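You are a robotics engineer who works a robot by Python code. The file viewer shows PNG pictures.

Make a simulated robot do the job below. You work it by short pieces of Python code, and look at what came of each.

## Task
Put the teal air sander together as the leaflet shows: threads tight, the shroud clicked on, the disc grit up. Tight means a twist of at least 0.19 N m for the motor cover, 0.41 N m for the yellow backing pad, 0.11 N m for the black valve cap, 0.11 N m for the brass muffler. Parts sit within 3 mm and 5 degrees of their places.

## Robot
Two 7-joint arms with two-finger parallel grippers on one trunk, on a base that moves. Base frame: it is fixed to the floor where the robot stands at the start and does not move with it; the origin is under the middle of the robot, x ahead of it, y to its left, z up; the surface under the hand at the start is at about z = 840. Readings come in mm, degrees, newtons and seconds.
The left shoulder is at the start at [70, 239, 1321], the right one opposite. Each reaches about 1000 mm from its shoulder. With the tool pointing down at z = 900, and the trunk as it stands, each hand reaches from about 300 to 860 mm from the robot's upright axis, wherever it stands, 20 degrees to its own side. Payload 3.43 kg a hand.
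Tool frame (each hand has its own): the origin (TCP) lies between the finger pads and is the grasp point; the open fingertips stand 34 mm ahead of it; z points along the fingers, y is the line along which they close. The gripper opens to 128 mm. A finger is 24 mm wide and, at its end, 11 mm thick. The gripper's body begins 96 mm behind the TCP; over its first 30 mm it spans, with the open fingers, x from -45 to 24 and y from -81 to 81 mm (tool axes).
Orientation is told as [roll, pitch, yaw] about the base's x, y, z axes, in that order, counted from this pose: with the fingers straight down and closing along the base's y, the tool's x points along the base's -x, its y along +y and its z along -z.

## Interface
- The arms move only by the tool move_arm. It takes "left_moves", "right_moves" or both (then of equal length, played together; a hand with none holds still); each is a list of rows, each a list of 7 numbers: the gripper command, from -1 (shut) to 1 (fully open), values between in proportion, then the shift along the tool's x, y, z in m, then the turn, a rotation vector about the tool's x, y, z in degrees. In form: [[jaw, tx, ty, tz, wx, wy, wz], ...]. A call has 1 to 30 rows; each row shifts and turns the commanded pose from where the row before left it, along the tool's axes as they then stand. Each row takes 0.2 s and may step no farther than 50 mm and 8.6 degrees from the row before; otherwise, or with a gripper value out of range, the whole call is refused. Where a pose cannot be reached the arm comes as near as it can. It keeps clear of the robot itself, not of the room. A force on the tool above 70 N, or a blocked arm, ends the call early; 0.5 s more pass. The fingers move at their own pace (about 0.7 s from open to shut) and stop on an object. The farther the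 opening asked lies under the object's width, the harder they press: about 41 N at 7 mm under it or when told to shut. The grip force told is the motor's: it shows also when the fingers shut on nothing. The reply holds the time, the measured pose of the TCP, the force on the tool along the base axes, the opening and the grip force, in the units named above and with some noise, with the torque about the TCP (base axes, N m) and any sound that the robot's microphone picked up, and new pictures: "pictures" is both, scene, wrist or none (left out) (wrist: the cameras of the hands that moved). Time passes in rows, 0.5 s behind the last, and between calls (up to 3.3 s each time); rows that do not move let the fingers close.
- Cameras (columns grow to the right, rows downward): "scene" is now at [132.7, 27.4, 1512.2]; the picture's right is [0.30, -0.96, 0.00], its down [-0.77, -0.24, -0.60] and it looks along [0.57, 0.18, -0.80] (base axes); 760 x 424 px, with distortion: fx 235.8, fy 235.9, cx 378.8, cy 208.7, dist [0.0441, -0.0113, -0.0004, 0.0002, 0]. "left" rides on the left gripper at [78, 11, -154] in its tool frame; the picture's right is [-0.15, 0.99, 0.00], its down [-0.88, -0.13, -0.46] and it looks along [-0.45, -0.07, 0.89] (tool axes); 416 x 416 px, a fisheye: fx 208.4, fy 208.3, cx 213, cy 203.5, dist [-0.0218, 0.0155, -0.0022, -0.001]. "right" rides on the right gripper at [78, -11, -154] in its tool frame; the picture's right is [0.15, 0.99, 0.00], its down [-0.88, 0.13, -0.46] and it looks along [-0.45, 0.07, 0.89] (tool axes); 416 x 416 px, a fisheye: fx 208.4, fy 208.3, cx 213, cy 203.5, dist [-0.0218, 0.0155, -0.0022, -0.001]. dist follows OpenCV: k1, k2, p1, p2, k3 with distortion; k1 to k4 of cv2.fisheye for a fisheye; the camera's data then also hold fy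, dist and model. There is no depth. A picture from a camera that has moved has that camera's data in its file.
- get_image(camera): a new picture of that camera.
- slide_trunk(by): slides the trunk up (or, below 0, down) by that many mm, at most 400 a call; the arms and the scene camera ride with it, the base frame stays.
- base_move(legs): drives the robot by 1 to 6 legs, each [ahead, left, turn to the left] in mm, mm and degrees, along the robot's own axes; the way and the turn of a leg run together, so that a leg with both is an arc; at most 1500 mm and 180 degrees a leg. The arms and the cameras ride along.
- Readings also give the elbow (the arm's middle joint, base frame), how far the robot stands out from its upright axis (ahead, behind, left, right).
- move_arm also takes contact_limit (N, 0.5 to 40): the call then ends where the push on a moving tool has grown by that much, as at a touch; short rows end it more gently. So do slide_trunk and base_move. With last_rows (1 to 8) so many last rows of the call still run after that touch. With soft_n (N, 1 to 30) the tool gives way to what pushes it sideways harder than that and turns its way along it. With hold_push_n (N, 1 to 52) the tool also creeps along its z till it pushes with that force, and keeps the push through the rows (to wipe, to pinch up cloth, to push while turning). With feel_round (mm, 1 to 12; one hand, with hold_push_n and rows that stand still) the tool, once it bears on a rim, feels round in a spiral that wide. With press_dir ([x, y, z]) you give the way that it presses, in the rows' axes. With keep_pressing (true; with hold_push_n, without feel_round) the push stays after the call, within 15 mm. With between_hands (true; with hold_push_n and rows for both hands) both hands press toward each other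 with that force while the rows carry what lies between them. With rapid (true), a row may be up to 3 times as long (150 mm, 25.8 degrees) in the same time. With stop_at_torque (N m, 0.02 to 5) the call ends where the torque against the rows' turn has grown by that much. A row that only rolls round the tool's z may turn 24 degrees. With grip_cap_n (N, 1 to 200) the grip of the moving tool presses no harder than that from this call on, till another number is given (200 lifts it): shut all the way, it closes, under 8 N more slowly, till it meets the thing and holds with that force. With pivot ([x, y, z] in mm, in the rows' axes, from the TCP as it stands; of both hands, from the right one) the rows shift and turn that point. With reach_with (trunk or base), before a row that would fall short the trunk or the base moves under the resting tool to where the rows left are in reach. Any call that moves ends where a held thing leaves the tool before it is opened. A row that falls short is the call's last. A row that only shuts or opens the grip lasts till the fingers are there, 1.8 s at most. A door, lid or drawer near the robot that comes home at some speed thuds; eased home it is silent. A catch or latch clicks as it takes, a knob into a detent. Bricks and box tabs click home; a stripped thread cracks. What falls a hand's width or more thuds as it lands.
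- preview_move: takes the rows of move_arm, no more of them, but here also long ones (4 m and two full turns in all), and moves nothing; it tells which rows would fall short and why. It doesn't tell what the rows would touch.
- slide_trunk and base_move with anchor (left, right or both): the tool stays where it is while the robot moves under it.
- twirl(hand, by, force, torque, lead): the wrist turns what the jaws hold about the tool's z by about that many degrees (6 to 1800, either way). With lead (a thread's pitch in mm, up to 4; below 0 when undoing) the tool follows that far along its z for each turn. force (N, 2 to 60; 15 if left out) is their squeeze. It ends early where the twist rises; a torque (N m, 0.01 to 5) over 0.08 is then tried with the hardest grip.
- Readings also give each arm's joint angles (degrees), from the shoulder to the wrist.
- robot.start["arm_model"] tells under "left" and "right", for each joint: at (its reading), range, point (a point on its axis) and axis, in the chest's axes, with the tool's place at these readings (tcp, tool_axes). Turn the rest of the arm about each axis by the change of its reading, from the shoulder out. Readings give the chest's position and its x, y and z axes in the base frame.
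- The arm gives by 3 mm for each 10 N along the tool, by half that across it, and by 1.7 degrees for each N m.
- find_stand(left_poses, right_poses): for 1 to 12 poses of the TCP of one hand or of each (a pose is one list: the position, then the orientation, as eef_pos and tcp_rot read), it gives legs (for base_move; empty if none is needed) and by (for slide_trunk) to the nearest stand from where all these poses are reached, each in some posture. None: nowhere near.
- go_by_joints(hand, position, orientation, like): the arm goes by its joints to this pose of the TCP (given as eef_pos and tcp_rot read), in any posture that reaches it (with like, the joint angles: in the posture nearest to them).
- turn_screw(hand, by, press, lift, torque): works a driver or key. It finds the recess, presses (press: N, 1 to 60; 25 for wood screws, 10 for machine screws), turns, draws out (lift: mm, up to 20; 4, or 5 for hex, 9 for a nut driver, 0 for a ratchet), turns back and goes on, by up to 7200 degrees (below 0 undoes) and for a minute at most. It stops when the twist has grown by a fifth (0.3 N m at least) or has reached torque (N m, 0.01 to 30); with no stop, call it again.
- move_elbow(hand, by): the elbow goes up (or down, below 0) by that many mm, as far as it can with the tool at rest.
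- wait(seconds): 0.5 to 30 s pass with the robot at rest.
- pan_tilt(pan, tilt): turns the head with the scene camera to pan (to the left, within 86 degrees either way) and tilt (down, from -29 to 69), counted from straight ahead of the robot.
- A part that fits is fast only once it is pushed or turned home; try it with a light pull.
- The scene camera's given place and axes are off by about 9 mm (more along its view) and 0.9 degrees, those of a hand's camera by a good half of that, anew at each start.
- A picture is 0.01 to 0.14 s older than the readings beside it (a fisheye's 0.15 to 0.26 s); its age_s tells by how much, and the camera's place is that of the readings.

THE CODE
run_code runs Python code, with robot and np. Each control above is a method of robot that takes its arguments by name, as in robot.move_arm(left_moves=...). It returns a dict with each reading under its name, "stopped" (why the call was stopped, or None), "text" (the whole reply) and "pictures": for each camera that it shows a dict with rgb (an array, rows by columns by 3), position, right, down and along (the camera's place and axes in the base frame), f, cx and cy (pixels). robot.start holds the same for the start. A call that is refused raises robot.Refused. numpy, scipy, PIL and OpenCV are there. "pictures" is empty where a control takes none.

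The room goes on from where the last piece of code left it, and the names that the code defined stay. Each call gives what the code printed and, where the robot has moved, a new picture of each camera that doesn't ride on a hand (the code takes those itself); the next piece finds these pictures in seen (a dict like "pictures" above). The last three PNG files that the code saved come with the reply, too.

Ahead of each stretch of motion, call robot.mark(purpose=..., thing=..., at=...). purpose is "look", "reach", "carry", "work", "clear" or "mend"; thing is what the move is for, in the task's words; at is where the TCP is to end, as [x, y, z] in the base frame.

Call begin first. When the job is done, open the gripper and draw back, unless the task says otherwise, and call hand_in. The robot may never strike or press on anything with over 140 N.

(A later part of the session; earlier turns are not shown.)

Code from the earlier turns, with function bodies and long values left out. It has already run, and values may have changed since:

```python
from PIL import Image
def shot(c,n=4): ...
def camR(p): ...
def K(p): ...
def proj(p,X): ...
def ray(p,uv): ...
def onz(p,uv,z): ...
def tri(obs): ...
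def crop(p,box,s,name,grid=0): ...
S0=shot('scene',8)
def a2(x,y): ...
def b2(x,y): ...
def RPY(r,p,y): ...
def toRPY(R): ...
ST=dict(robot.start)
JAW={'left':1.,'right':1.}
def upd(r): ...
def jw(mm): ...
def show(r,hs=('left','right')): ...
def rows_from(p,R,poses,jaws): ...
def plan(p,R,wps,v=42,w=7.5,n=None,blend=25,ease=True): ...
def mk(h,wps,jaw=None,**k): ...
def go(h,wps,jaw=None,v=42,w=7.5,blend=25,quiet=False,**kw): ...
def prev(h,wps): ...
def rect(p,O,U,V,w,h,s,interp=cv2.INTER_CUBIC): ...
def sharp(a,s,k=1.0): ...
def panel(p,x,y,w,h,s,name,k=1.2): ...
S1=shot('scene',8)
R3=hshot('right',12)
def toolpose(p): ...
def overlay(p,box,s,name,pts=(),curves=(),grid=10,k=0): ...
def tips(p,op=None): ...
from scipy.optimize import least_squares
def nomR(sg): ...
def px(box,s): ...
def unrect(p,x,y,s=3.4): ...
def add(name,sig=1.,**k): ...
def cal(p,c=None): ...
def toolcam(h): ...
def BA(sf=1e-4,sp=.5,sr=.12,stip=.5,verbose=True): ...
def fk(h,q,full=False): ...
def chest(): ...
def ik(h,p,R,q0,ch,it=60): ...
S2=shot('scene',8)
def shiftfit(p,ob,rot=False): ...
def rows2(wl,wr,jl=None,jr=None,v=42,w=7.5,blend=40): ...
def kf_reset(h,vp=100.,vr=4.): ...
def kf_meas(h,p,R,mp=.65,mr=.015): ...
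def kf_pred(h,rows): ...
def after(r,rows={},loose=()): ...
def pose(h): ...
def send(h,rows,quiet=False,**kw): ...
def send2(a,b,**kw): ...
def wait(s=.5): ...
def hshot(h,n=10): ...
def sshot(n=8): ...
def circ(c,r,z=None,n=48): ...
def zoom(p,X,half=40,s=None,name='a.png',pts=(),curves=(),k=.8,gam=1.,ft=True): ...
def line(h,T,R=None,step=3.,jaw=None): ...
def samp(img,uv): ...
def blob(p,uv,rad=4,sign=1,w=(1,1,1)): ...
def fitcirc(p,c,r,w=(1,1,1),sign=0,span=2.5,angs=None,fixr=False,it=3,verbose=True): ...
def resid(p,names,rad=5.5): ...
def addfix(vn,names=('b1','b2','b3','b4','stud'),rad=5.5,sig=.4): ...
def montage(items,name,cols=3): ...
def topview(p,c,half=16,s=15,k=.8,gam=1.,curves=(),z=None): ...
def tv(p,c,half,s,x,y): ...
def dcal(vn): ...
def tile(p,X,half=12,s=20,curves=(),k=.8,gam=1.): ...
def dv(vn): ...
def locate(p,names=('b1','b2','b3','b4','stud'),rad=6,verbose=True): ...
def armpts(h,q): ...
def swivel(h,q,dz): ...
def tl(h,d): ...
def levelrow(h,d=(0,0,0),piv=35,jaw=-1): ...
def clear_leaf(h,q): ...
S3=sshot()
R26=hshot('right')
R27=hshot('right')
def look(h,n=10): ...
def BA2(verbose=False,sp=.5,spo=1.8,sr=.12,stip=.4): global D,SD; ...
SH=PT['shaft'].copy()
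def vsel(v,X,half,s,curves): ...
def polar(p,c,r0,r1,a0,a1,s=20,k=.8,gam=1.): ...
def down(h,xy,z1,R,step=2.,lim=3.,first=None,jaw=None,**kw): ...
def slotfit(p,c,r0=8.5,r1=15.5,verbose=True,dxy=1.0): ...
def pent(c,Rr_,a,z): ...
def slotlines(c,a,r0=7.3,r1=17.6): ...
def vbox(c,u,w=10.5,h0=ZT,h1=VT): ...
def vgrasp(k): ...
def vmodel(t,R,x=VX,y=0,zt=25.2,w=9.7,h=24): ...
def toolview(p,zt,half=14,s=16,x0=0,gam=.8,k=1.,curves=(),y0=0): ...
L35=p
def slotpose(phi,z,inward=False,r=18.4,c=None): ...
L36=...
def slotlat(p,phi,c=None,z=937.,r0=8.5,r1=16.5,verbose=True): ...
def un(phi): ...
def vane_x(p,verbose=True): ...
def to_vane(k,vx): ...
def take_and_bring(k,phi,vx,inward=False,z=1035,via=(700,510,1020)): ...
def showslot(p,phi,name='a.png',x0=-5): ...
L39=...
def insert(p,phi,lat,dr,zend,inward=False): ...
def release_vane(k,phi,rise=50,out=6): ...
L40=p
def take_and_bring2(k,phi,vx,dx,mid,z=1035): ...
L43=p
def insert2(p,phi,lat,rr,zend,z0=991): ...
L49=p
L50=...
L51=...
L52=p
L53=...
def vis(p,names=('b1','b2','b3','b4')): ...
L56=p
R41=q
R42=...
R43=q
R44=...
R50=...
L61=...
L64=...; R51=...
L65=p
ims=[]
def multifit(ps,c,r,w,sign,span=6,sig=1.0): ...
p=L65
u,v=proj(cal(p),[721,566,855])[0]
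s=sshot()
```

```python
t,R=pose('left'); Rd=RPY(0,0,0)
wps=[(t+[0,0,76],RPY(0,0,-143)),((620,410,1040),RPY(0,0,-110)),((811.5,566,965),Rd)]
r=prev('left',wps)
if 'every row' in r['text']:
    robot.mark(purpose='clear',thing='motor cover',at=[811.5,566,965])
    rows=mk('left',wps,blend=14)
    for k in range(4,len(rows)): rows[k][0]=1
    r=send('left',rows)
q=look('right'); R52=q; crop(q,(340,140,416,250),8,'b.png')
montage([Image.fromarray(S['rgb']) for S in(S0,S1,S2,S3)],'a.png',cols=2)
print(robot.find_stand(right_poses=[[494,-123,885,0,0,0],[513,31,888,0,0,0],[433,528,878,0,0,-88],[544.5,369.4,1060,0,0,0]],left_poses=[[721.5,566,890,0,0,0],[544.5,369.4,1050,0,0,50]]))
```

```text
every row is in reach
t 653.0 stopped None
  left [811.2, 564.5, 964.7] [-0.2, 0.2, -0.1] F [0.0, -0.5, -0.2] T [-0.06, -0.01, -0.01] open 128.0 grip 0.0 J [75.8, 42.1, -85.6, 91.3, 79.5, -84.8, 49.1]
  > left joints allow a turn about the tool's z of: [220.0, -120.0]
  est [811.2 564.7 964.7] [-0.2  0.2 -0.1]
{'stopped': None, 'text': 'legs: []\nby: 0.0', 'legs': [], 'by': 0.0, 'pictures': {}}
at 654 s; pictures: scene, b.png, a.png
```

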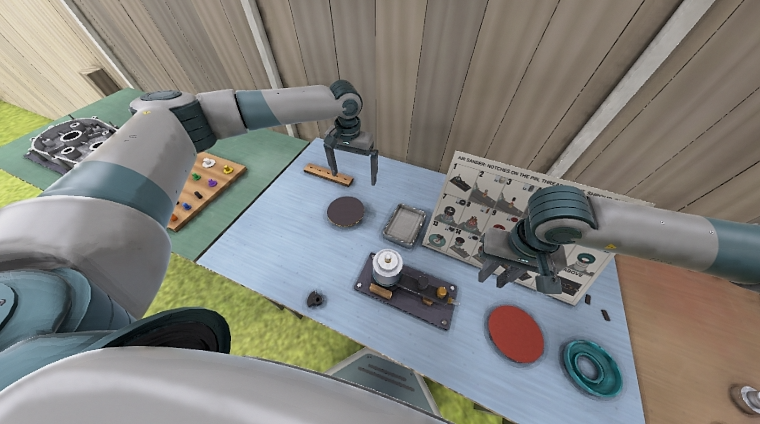

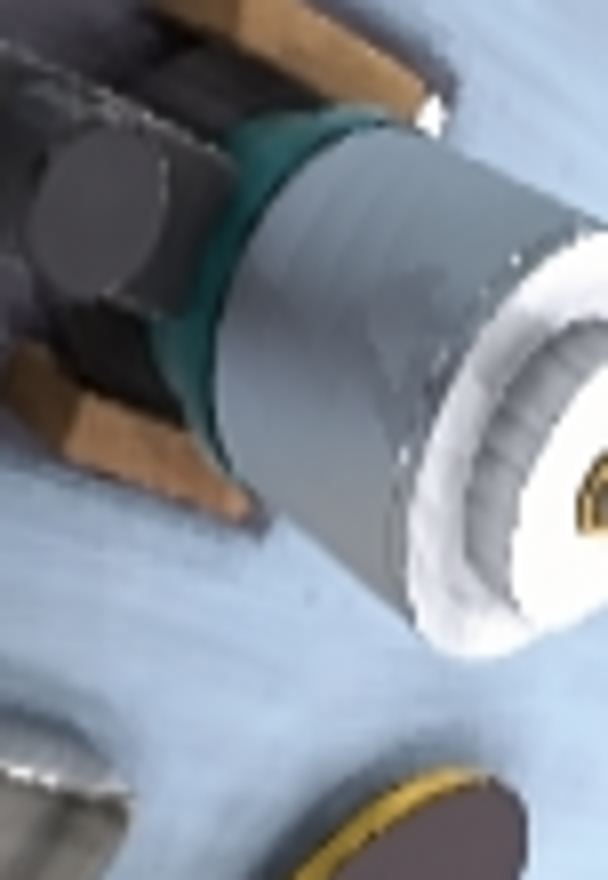

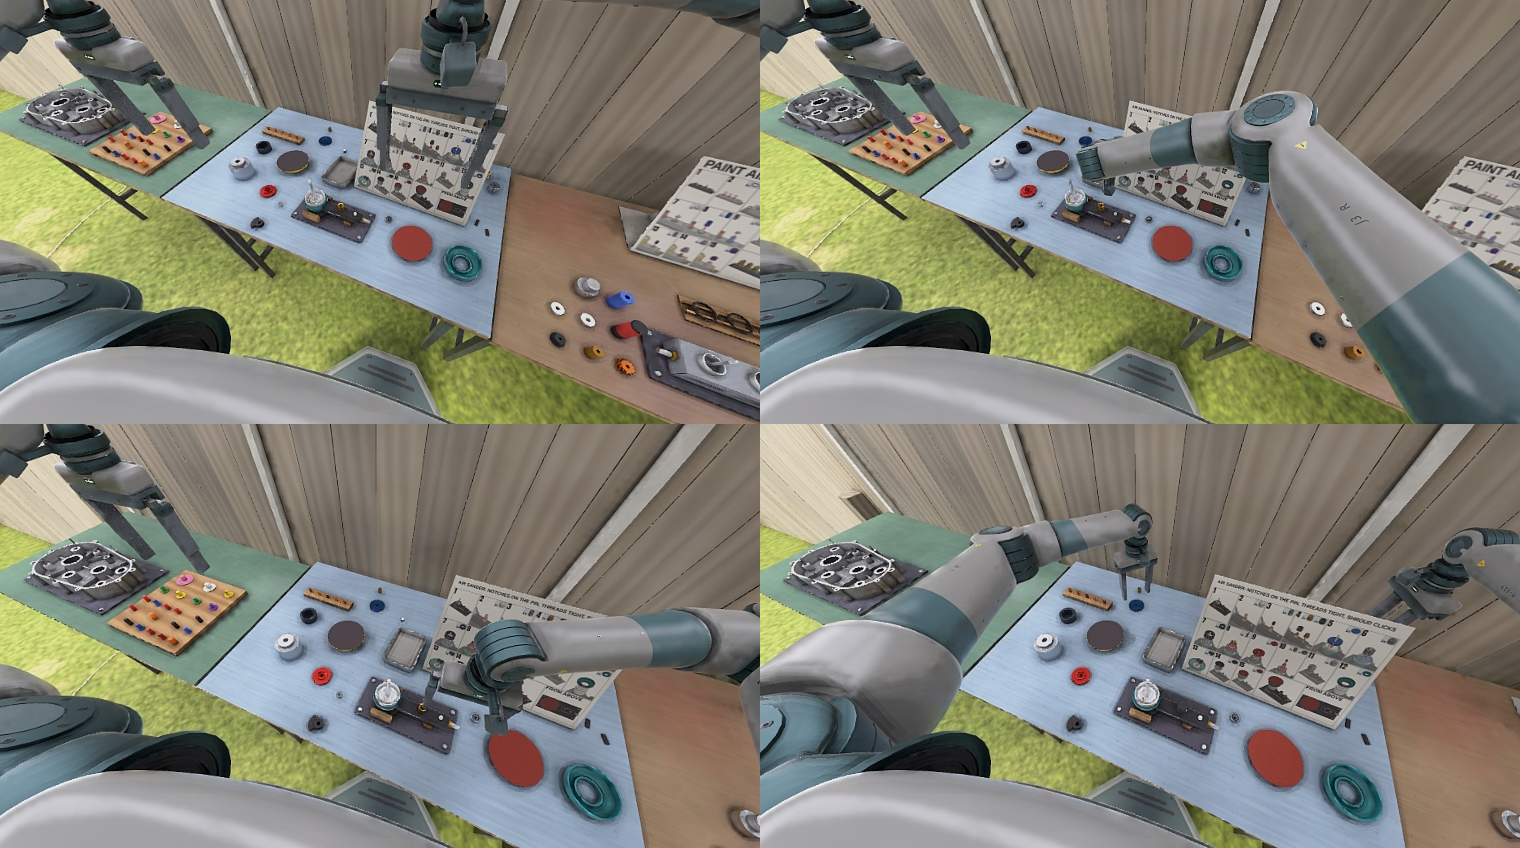

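```python
robot.mark(purpose='reach',thing='shroud (trunk up to give the right elbow room)',at=[494,-123,885])
r=after(robot.slide_trunk(by=110,anchor='both'),loose=('left','right')); show(r); print(r['stopped'])
wait()
Rh=RPY(0,0,0)
wr=[((565,0,985),Rh),((494,-123,950),Rh)]
r=prev('right',wr+[((494,-123,880),Rh),((494,-123,930),Rh),((560,20,990),Rh),((560,250,1050),Rh),((544.5,369.4,1050),Rh),((544.5,369.4,1000),Rh)])
x=multifit([R41,R50,R51,R52],[494,-123,866],52,(1,0,0),1,span=5)
```

```text
t 655.6 stopped None
  left [813.2, 564.3, 965.5] [-0.2, 0.2, -0.2] F [-0.4, 0.6, -0.4] T [0.0, 0.02, -0.02] open 128.0 grip 0.1 J [68.5, 39.0, -89.5, 83.8, 74.7, -75.2, 46.5]
  right [583.3, 125.0, 979.0] [-0.1, 0.0, 0.1] F [0.4, 0.2, 0.8] T [0.0, -0.01, -0.01] open 29.9 grip 0.1 J [63.9, 42.1, -96.6, 127.3, -120.4, 83.3, -91.7]
None
every row is in reach
[ 507.71  106.75 1106.87    2.  ] [-0.2  0.1 -0.1 -0.1 -0.   0.   0.5 -0.1] 0.09
at 656 s; pictures: scene
```

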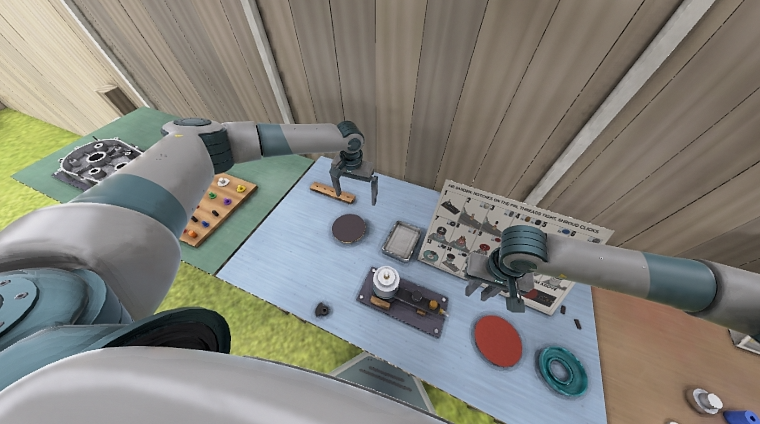

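```python
robot.mark(purpose='reach',thing='shroud',at=[494,-123,880])
r=go('right',[((565,0,985),Rh),((494,-123,940),Rh)],jaw=jw(124),blend=50); kf_reset('right')
q=look('right'); R53=q; t,R=toolpose(q)
Image.fromarray(q['rgb']).resize((832,832),Image.BICUBIC).save('a.png')
topview(q,np.array([494,-123,862.]),65,7,gam=.7).save('b.png')
```

```text
t 658.3 stopped None
  right [494.1, -124.1, 941.1] [0.0, 0.0, 0.1] F [-0.3, 0.9, 0.2] T [0.01, -0.05, -0.01] open 124.1 grip 0.1 J [55.3, 78.7, -101.3, 128.4, -127.2, 60.9, -119.6]
  > right joints allow a turn about the tool's z of: [290.0, -50.0]
  est [ 494.1 -123.9  940.9] [0.  0.  0.1]
at 659 s; pictures: scene, a.png, b.png
```

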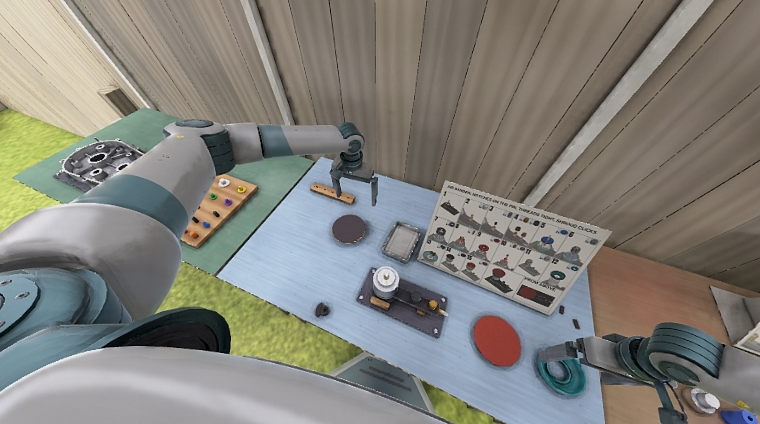

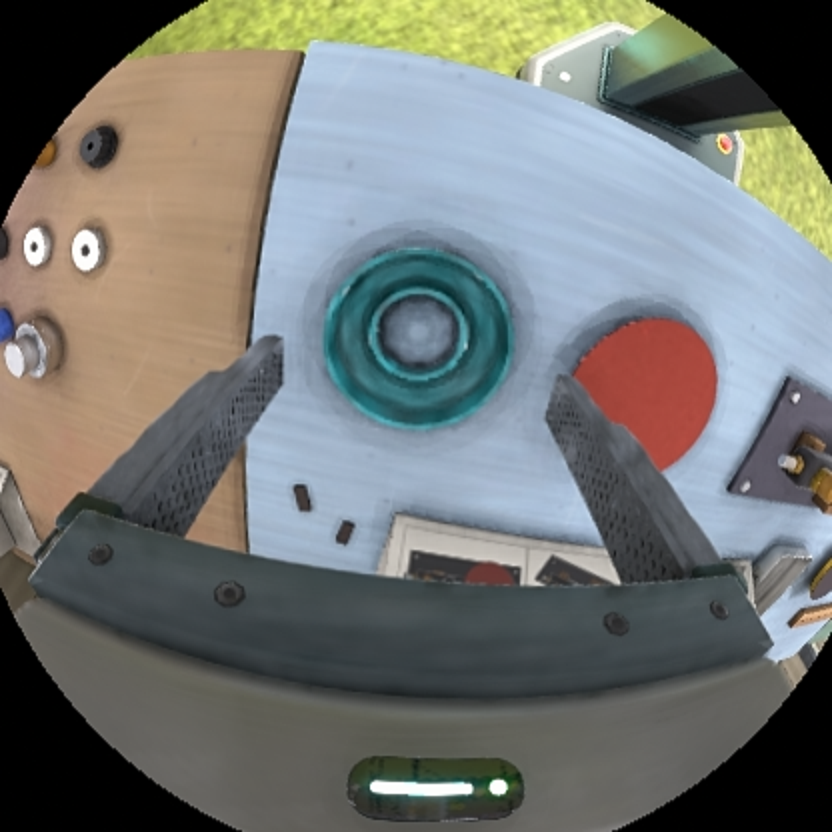

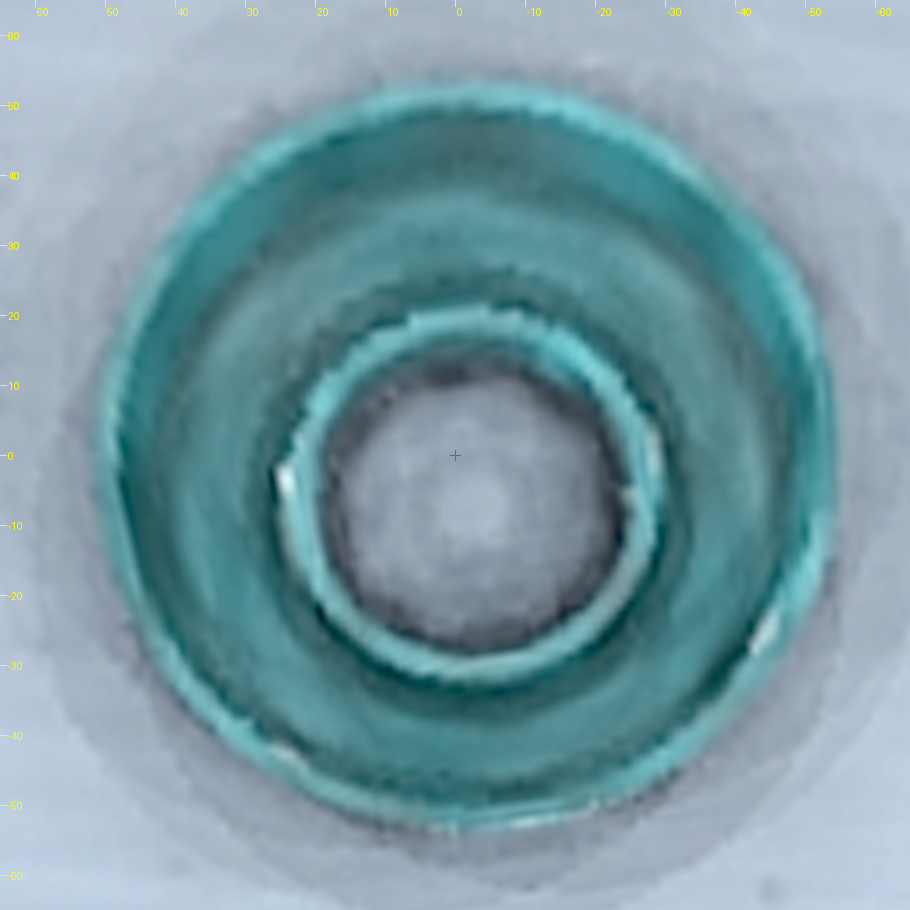

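```python
def ridge(p,c,r,span=5,angs=range(0,360,6)):
    q=cal(p); A=np.radians(np.array(list(angs),float)); dirs=np.c_[np.cos(A),np.sin(A),0*A]; ts=np.arange(-span,span,.1)
    X=np.array(c,float)+dirs[:,None,:]*(r+ts)[None,:,None]; uv=proj(q,X.reshape(-1,3)); v=samp(p['rgb'],uv).reshape(len(A),len(ts),3)
    f=v[...,1]+v[...,2]-1.2*v[...,0]; i=f.argmax(1); U=uv.reshape(len(A),len(ts),2)[np.arange(len(A)),i]; ok=(i>0)&(i<len(ts)-1)
    P=onz(q,U[ok],c[2]); s=least_squares(lambda x:np.linalg.norm(P[:,:2]-x[:2],axis=1)-x[2],[c[0],c[1],r],loss='cauchy',f_scale=.4)
    return s.x
for nm,a,b,rr in(('rim',(494,-125,862),(494,-131,860),51.5),('collar',(488.3,-125.3,862),(494,-116,860),25)):
    xa=ridge(R53,a,rr,3); xb=ridge(R41,b,rr,3); print(nm,xa.round(2),xb.round(2))
    X=tri([(cal(R53),proj(cal(R53),[*xa[:2],a[2]])[0]),(cal(R41),proj(cal(R41),[*xb[:2],b[2]])[0])])[0]; cz=cal(R53)['position'][2]
    print('  ',X.round(2),'r',(xa[2]*(cz-X[2])/(cz-a[2])).round(2))
topview(R41,np.array([494,-125,850.]),75,6,gam=.6).save('a.png')
```

```text
rim [ 493.94 -124.76   51.3 ] [ 492.4  -131.98   52.09]
   [ 492.53 -125.02  866.98] r 50.12
collar [ 488.49 -125.4    25.02] [ 493.55 -115.75   25.26]
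   [ 492.75 -125.13  849.43] r 26.47
at 659 s; pictures: a.png
```

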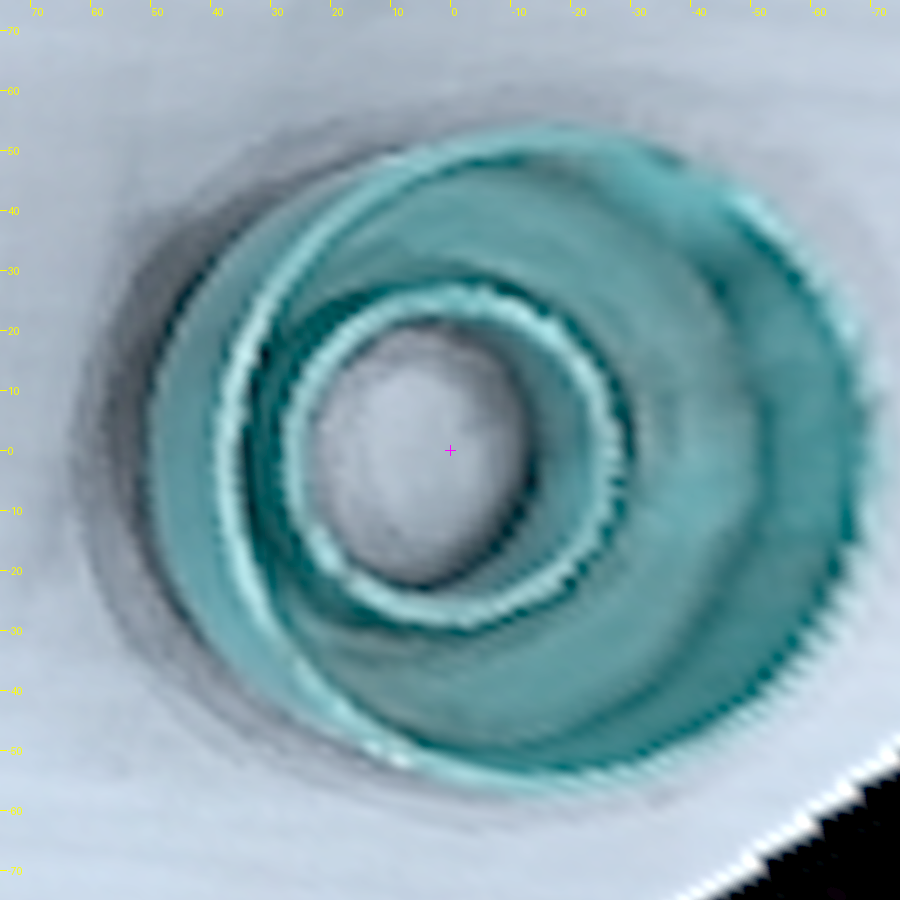

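```python
C=np.array([492.7,-125.1])
r=go('right',[((*C,910),Rh),((*C,881),Rh)],jaw=jw(118),v=18,blend=8,quiet=True)
r=send('right',[[-1,0,0,0,0,0,0]],grip_cap_n=40); kf_reset('right')
q=look('right'); R54=q; t,R=toolpose(q); print(t,toRPY(R),ST['right_mean force'])
xa=ridge(q,(*C,867),50.1,3,list(range(-60,61,5))+list(range(120,241,5))); xb=ridge(q,(*C,849.4),26.5,3)
print(xa,xb,(R.T@(np.array([*xa[:2],867])-t)).round(2),(R.T@(np.array([*xb[:2],849.4])-t)).round(2))
toolview(q,t[2]-849.4,half=64,s=7).save('a.png')
```

```text
t 661.2 stopped None
  right [491.0, -125.9, 878.4] [0.3, -0.1, 0.0] F [0.1, -0.4, -0.9] T [0.01, -0.06, 0.04] open 102.5 grip 40.9 J [49.5, 74.2, -102.7, 120.9, -132.6, 54.5, -117.7]
  > right joints allow a turn about the tool's z of: [300.0, -60.0]
  est [ 491.7 -125.7  879.5] [ 0.1 -0.1  0. ]
[ 490.60887571 -126.20390329  879.18379196] [ 0.32130257 -0.0149101  -0.01126267] [0.03, 0.3, -0.05]
[ 491.85440324 -125.91454344   50.17908785] [ 492.03546535 -125.82368758   26.45771261] [-1.24  0.22 12.19] [-1.42  0.21 29.79]
at 662 s; pictures: scene, a.png
```

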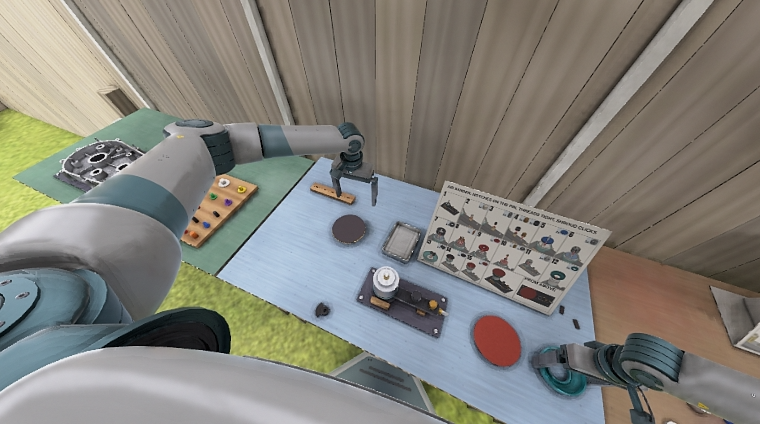

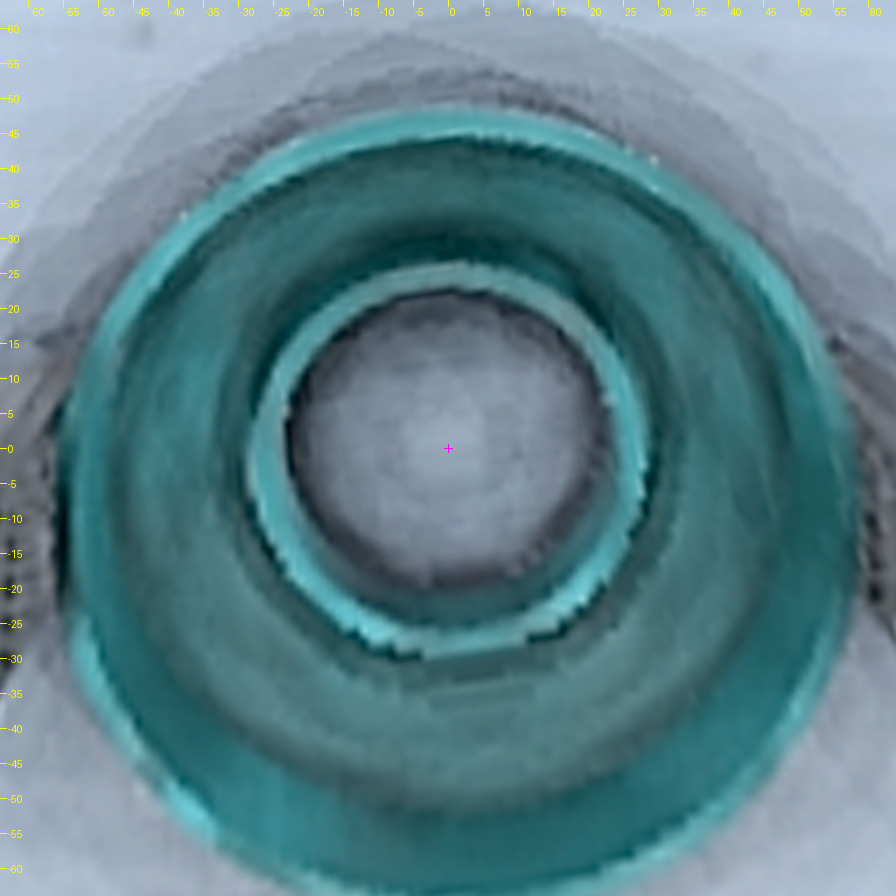

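```python
t,R=pose('right'); HB=np.array([-1.35,.2,38.9]); Th=np.array([SH[0],SH[1],0])-Rh@HB
wps=[(t+[4,0,50],Rh),((562,20,1000),Rh),((558,250,1050),Rh),(Th+[0,0,1012],Rh),(Th+[0,0,978],Rh)]
r=prev('right',wps)
if 'every row' in r['text']:
    robot.mark(purpose='carry',thing="shroud onto the cover's neck",at=list(Th+[0,0,960]))
    r=go('right',wps,blend=20,v=38); kf_reset('right')
    q=look('right'); R55=q; t,R=toolpose(q); print(t,toRPY(R),t+R@HB,ST['right_mean force'])
    B=t+R@[-1.35,.2,29.8]; xb=ridge(q,B,26.5,3); print('collar',xb.round(2),B.round(2))
    c,rr=fitcirc(q,[SH[0],SH[1],970.5],7.5,w=(0,0,1),sign=1,span=3,angs=range(70,291,6))
    topview(q,np.array([SH[0],SH[1],970.5]),40,11,gam=.9,curves=[circ(SH[:2],23.6,970.5),circ(SH[:2],7.5,970.5),circ(SH[:2],3.75,994)]).save('a.png')
```

```text
every row is in reach
t 666.5 stopped None
  right [543.2, 370.1, 1015.6] [-0.2, -0.1, -0.1] F [-0.1, -0.1, -0.3] T [0.01, 0.0, 0.03] open 102.5 grip 41.3 J [65.4, 6.1, -95.1, 115.8, -115.7, 94.1, -70.0]
  > right joints allow a turn about the tool's z of: [250.0, -110.0]
  est [ 543.2  369.9 1015.9] [-0.1 -0.1 -0.1]
[ 543.19005299  369.88333119 1015.05177405] [-0.21428995 -0.13878442 -0.05740716] [544.63432931 369.93639454 976.15468225] [0.14, 0.05, -0.34]
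collar [544.6  369.86  26.69] [544.61 369.97 985.25]
circle [545.94 368.48 970.5 ] r 8.7 n 29 mad 0.21
at 667 s; pictures: scene, a.png
```

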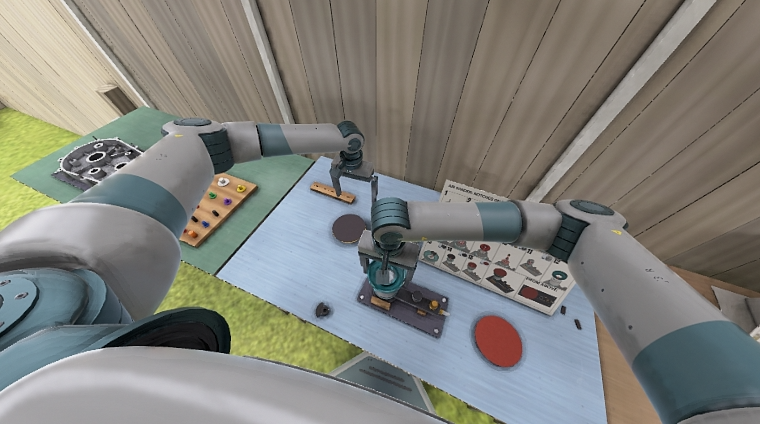

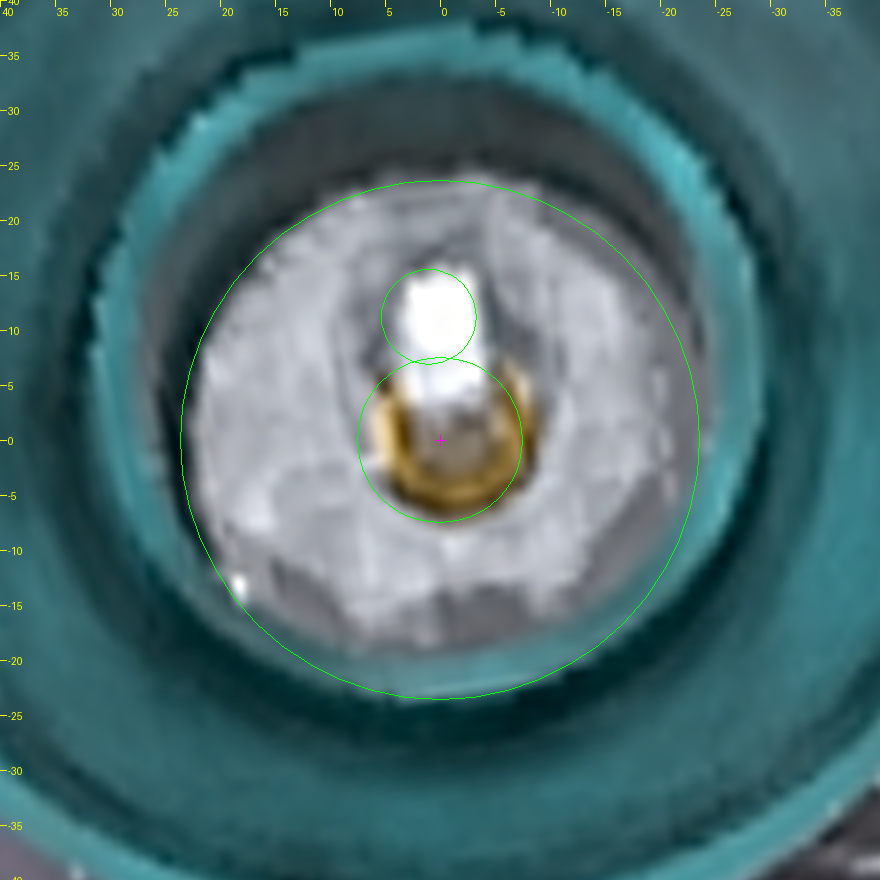

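```python
d=tl('right',[.3,-1.4,-1.5])
rows=[[-1,*d,0,0,0]]+[[-1,0,0,.0018,0,0,0]]*11
r=send('right',rows,contact_limit=8); print([l for l in r['text'].split('\n') if 'sound' in l or 'click' in l])
q=look('right'); R56=q; t,R=toolpose(q); print(t,toRPY(R),t+R@HB,ST['right_mean force'])
topview(q,np.array([SH[0],SH[1],970.5]),40,11,gam=.9,curves=[circ(SH[:2],23.6,970.5)]).save('a.png')
```

```text
t 670.1 stopped stopped in row 12 (right hand): the force on the tool changed by as much as was asked; the commanded pose now lies on the row's line, as far along as the tool got
  right [544.1, 368.9, 998.5] [0.3, -0.2, 0.0] F [-2.2, 0.1, -0.2] T [0.18, -0.04, 0.0] open 102.5 grip 40.9 J [64.3, 6.9, -96.3, 115.1, -117.5, 92.4, -70.9]
  > right joints allow a turn about the tool's z of: [260.0, -110.0]
  > heard: snap
  > stopped in row 12 (right hand): the force on the tool changed by as much as was asked; the commanded pose now lies on the row's line, as far along as the tool got
  est [544.1 368.9 998.5] [ 0.3 -0.2  0. ]
[]
[543.77273241 368.59621298 998.47707036] [ 0.30939976 -0.19821726  0.00225415] [545.25727848 369.00632918 959.58362068] [-1.95, -0.88, -0.37]
at 671 s; pictures: scene, a.png
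```

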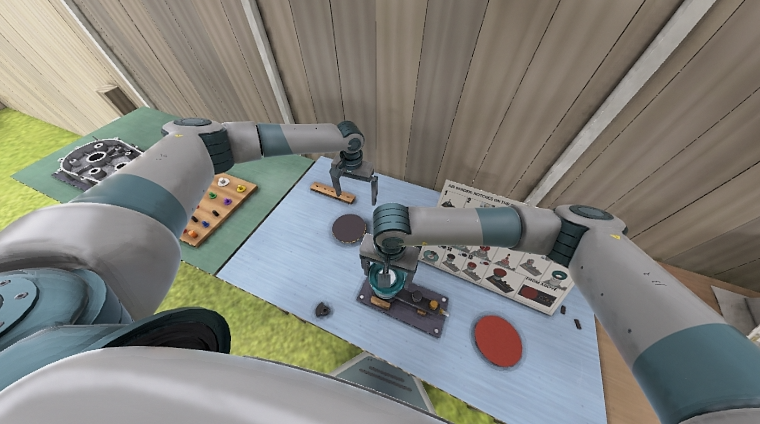

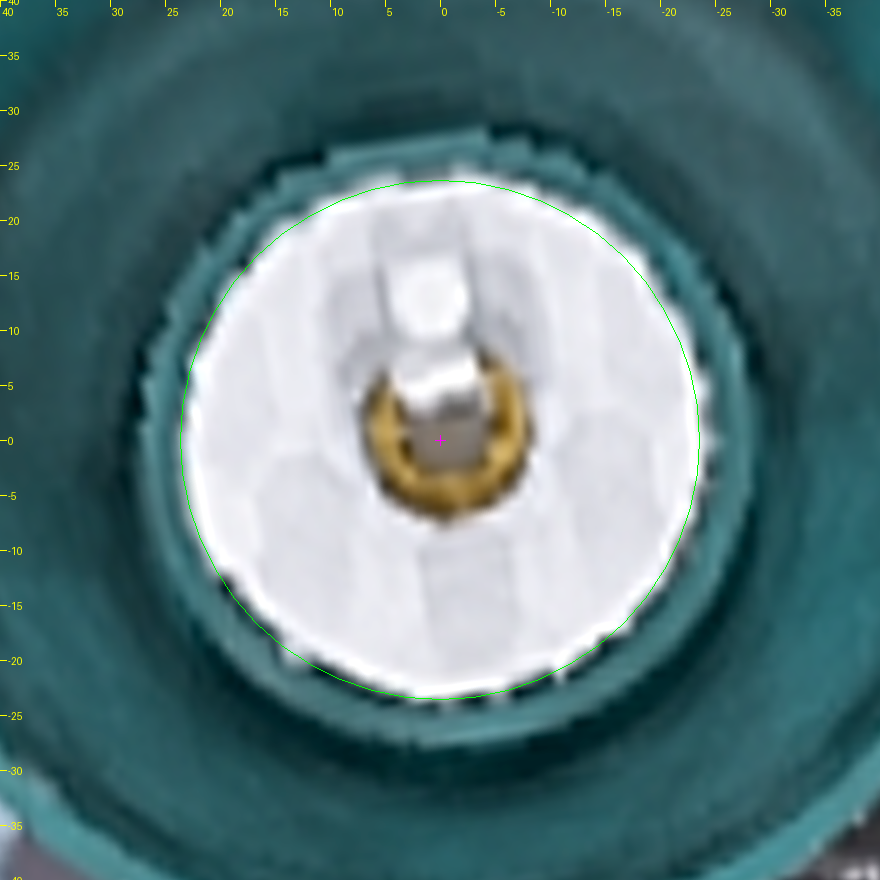

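```python
t,R=pose('right')
robot.mark(purpose='work',thing='light pull to check the shroud',at=list(t+[0,0,1.3]))
r=send('right',[[-1,0,0,-.0007,0,0,0]]*2+[[-1,0,0,0,0,0,0]]*4); print(ST['right_mean force'],r['text'][-300:])
q=hshot('right'); topview(q,np.array([SH[0],SH[1],970.5]),40,11,gam=.9,curves=[circ(SH[:2],23.6,970.5)]).save('a.png')
```

```text
t 671.9 stopped None
  right [544.1, 369.0, 998.5] [0.3, -0.2, 0.0] F [-3.2, -3.7, -2.0] T [0.34, 0.0, 0.02] open 102.5 grip 40.7 J [64.3, 6.7, -96.3, 115.0, -117.5, 92.4, -70.9]
  > right joints allow a turn about the tool's z of: [260.0, -110.0]
  est [543.9 368.7 999.5] [ 0.3 -0.2  0. ]
[-3.33, -3.47, -1.91]  of: [260.0, -110.0]
trunk travel left (down, up): [-906.0, 34.0]
robot x, y, heading: [164.4, 293.0, 0.5]
stands out: [703.0, 299.0, 559.0, 327.0]
chest position: [170.8, 295.2, 1425.8]
chest axes: [[1.0, 0.0013, -0.0039], [-0.0013, 1.0, -0.0008], [0.0039, 0.0008, 1.0]]
head pan, tilt: [17.2, 53.2]
at 672 s; pictures: scene, a.png
```

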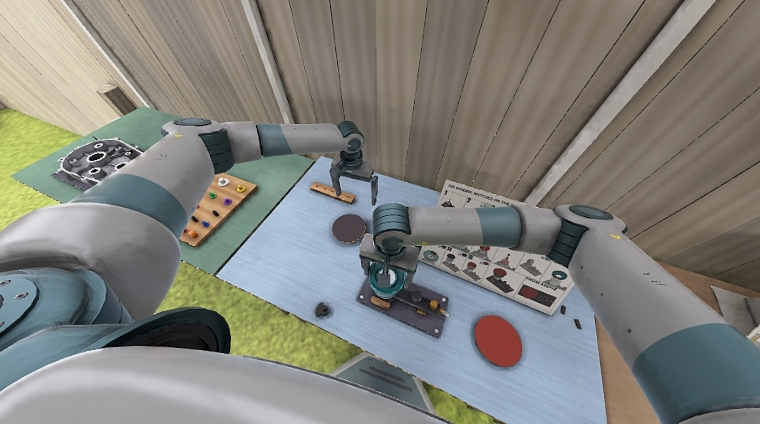

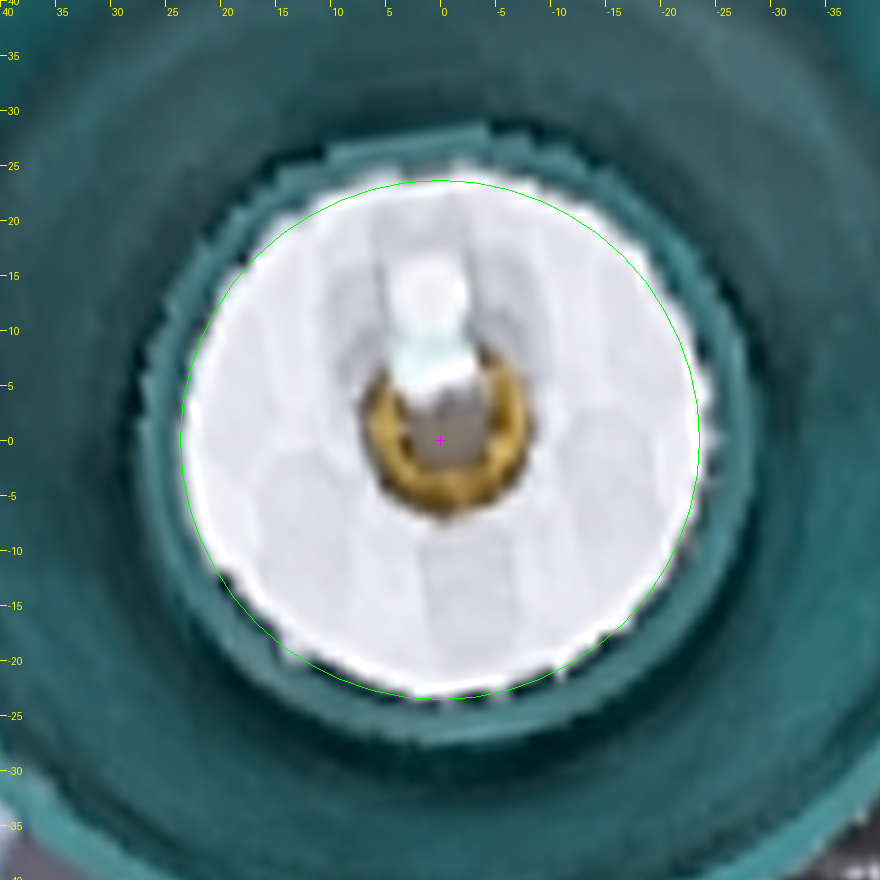

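```python
t,R=pose('right'); Rw=RPY(0,0,-88); CW=np.array([433,528.5]); Gw=CW-(Rw@[4,0,0])[:2]
wps=[(t+[0,0,42],R),((505,430,1040),RPY(0,0,-25)),((440,515,985),RPY(0,0,-75)),((*Gw,925),Rw)]
r=prev('right',wps+[((*Gw,877),Rw),((*Gw,925),Rw),((450,500,1010),RPY(0,0,-30)),((530,395,1050),RPY(0,0,60)),((544.5,369.4,1045),RPY(0,0,85)),((544.5,369.4,1005),RPY(0,0,85))])
if 'every row' in r['text']:
    robot.mark(purpose='clear',thing='shroud',at=list(t+[0,0,42]))
    send('right',[[jw(116),0,0,0,0,0,0]],quiet=True)
    robot.mark(purpose='reach',thing='counterweight',at=[*Gw,877])
    rows=mk('right',wps,blend=14)
    for k in range(4,len(rows)): rows[k][0]=jw(38)
    r=send('right',rows); kf_reset('right')
    q=look('right'); R57=q; t,R=toolpose(q); print(t,toRPY(R))
    c,rr=fitcirc(q,[*CW,851],4.2,sign=1,span=2.5)
    topview(q,c,32,14,gam=.5,curves=[circ(c[:2],11,851)]).save('a.png')
    s=sshot(); crop(s,(355,250,420,310),12,'b.png')
```

```text
every row is in reach
t 676.9 stopped None
  right [435.6, 525.4, 923.5] [0.0, -0.6, -88.1] F [0.9, -0.2, -0.1] T [0.02, 0.03, -0.01] open 37.6 grip 0.0 J [46.5, -15.3, -98.7, 94.0, -131.4, 97.1, 18.3]
  > right joints allow a turn about the tool's z of: [30.0, -200.0]
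  est [435.3 525.3 923.7] [ -0.   -0.5 -88.1]
[435.24847516 525.27567768 923.91346627] [ -0.0656536   -0.4525327  -87.96575141]
circle [433.72 528.01 851.  ] r 4.1 n 59 mad 0.21
at 677 s; pictures: scene, a.png, b.png
```

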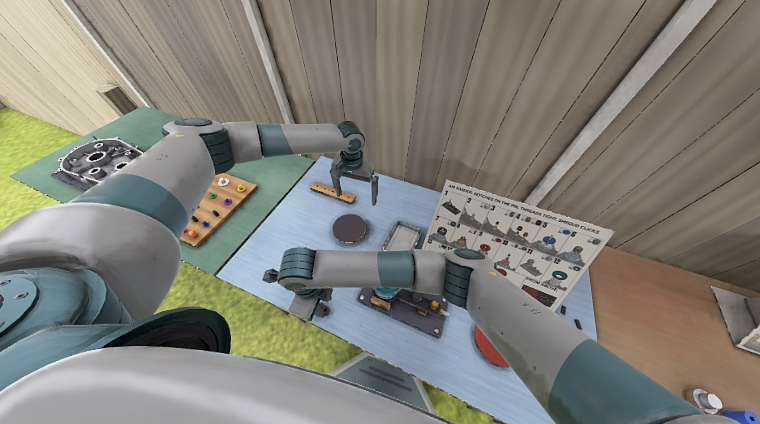

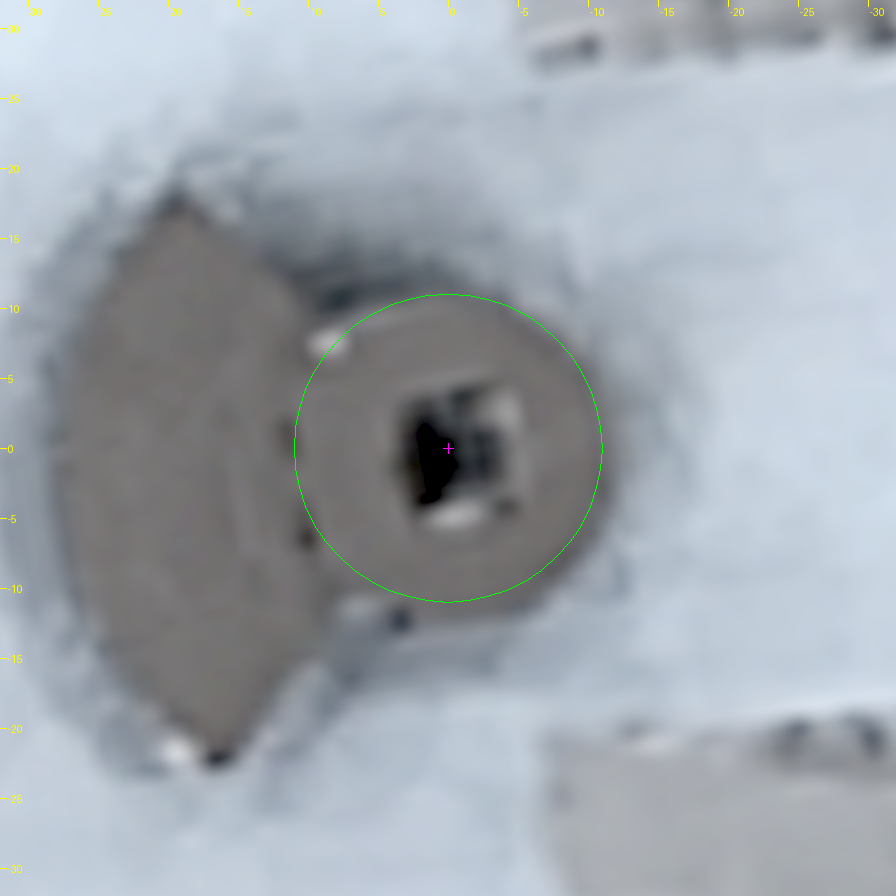

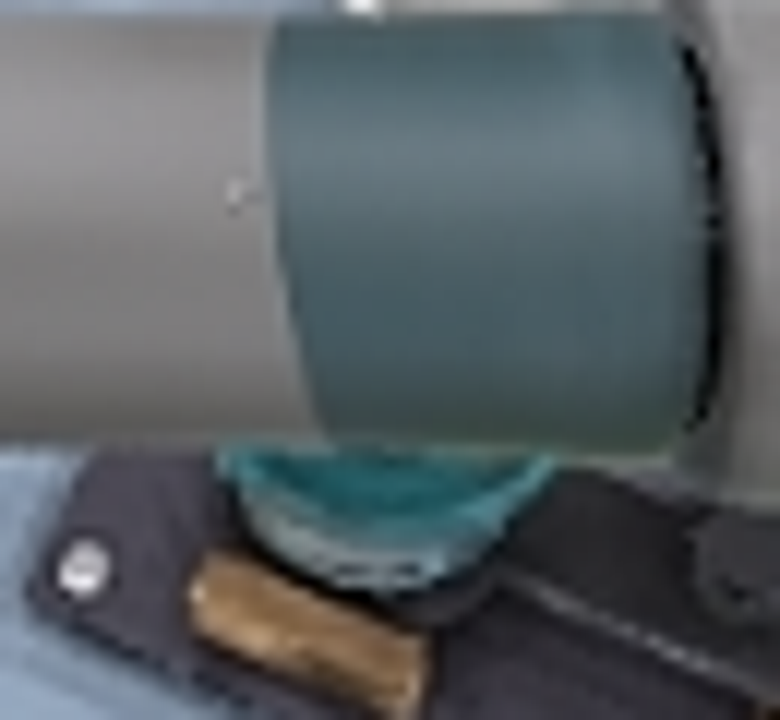

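```python
Rw=RPY(0,0,-86); CW=np.array([433.1,527.5]); Gw=CW-(Rw@[4,0,0])[:2]
r=go('right',[((*Gw,900),Rw),((*Gw,882),Rw)],jaw=jw(34),v=16,blend=6,quiet=True); kf_reset('right')
q=look('right'); t,R=toolpose(q); c,rr=fitcirc(q,[*CW,851],11,sign=1,span=2.5,angs=range(190,355,5),fixr=True); e=R.T@(c-t); print('hub in tool',e.round(2))
toolview(q,t[2]-851,half=24,s=18,x0=6,gam=.5).save('a.png')
```

```text
circle [433.52 526.81 851.  ] r 11 n 30 mad 0.32
hub in tool [ 3.82  1.07 30.81]
at 679 s; pictures: scene, a.png
```

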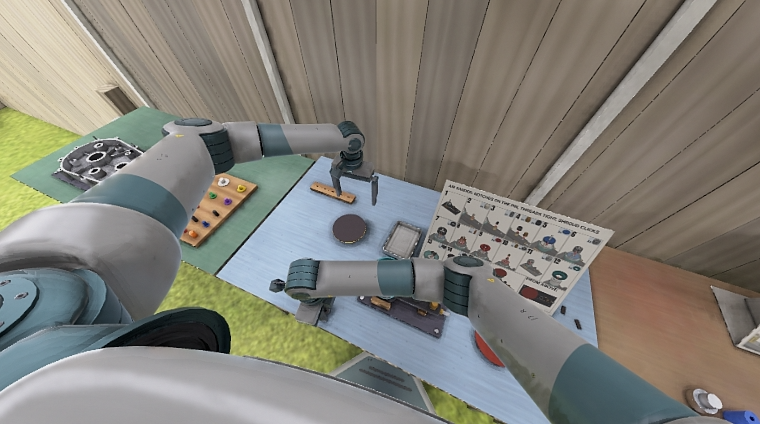

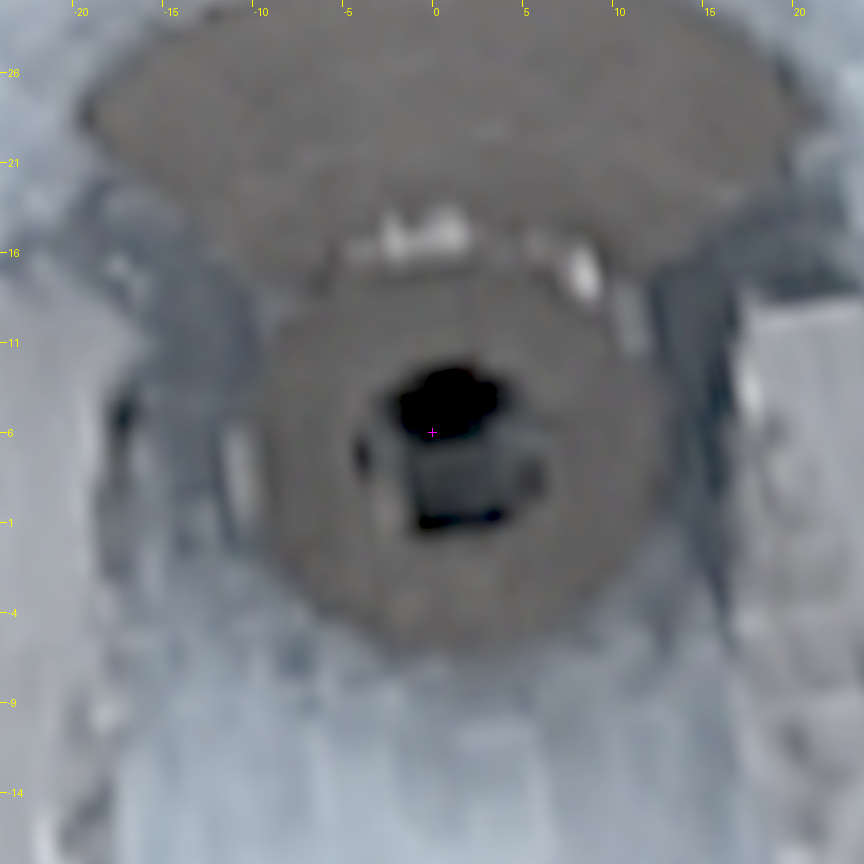

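```python
j=JAW['right']
r=send('right',[[j,.0007,.0011,.002,0,0,0],[j,0,0,.002,0,0,0],[j,0,0,.0015,0,0,0]],contact_limit=3,quiet=True)
if not r['stopped']: r=send('right',[[-1,0,0,0,0,0,0]],grip_cap_n=30)
kf_reset('right'); q=look('right'); R58=q; t,R=toolpose(q); print(t,toRPY(R),ST['right_mean force'])
toolview(q,t[2]-851,half=20,s=22,x0=6,gam=.5,curves=[circ((t+R@[4.3,0,t[2]-851])[:2],11,851),circ((t+R@[4.3,0,t[2]-851])[:2],4.3,851)]).save('a.png')
```

```text
t 680.9 stopped None
  right [433.7, 524.1, 877.4] [0.1, -0.5, -86.2] F [0.1, 1.2, -0.2] T [-0.07, 0.02, 0.01] open 23.3 grip 27.2 J [44.4, -14.8, -102.4, 89.2, -134.0, 91.4, 14.8]
  > right joints allow a turn about the tool's z of: [30.0, -200.0]
  est [433.8 523.8 876.9] [  0.1  -0.3 -86.1]
[433.06880403 523.71906257 876.51695829] [  0.03195251  -0.43834275 -86.14489241] [0.21, -0.43, 0.08]
at 681 s; pictures: scene, a.png
```

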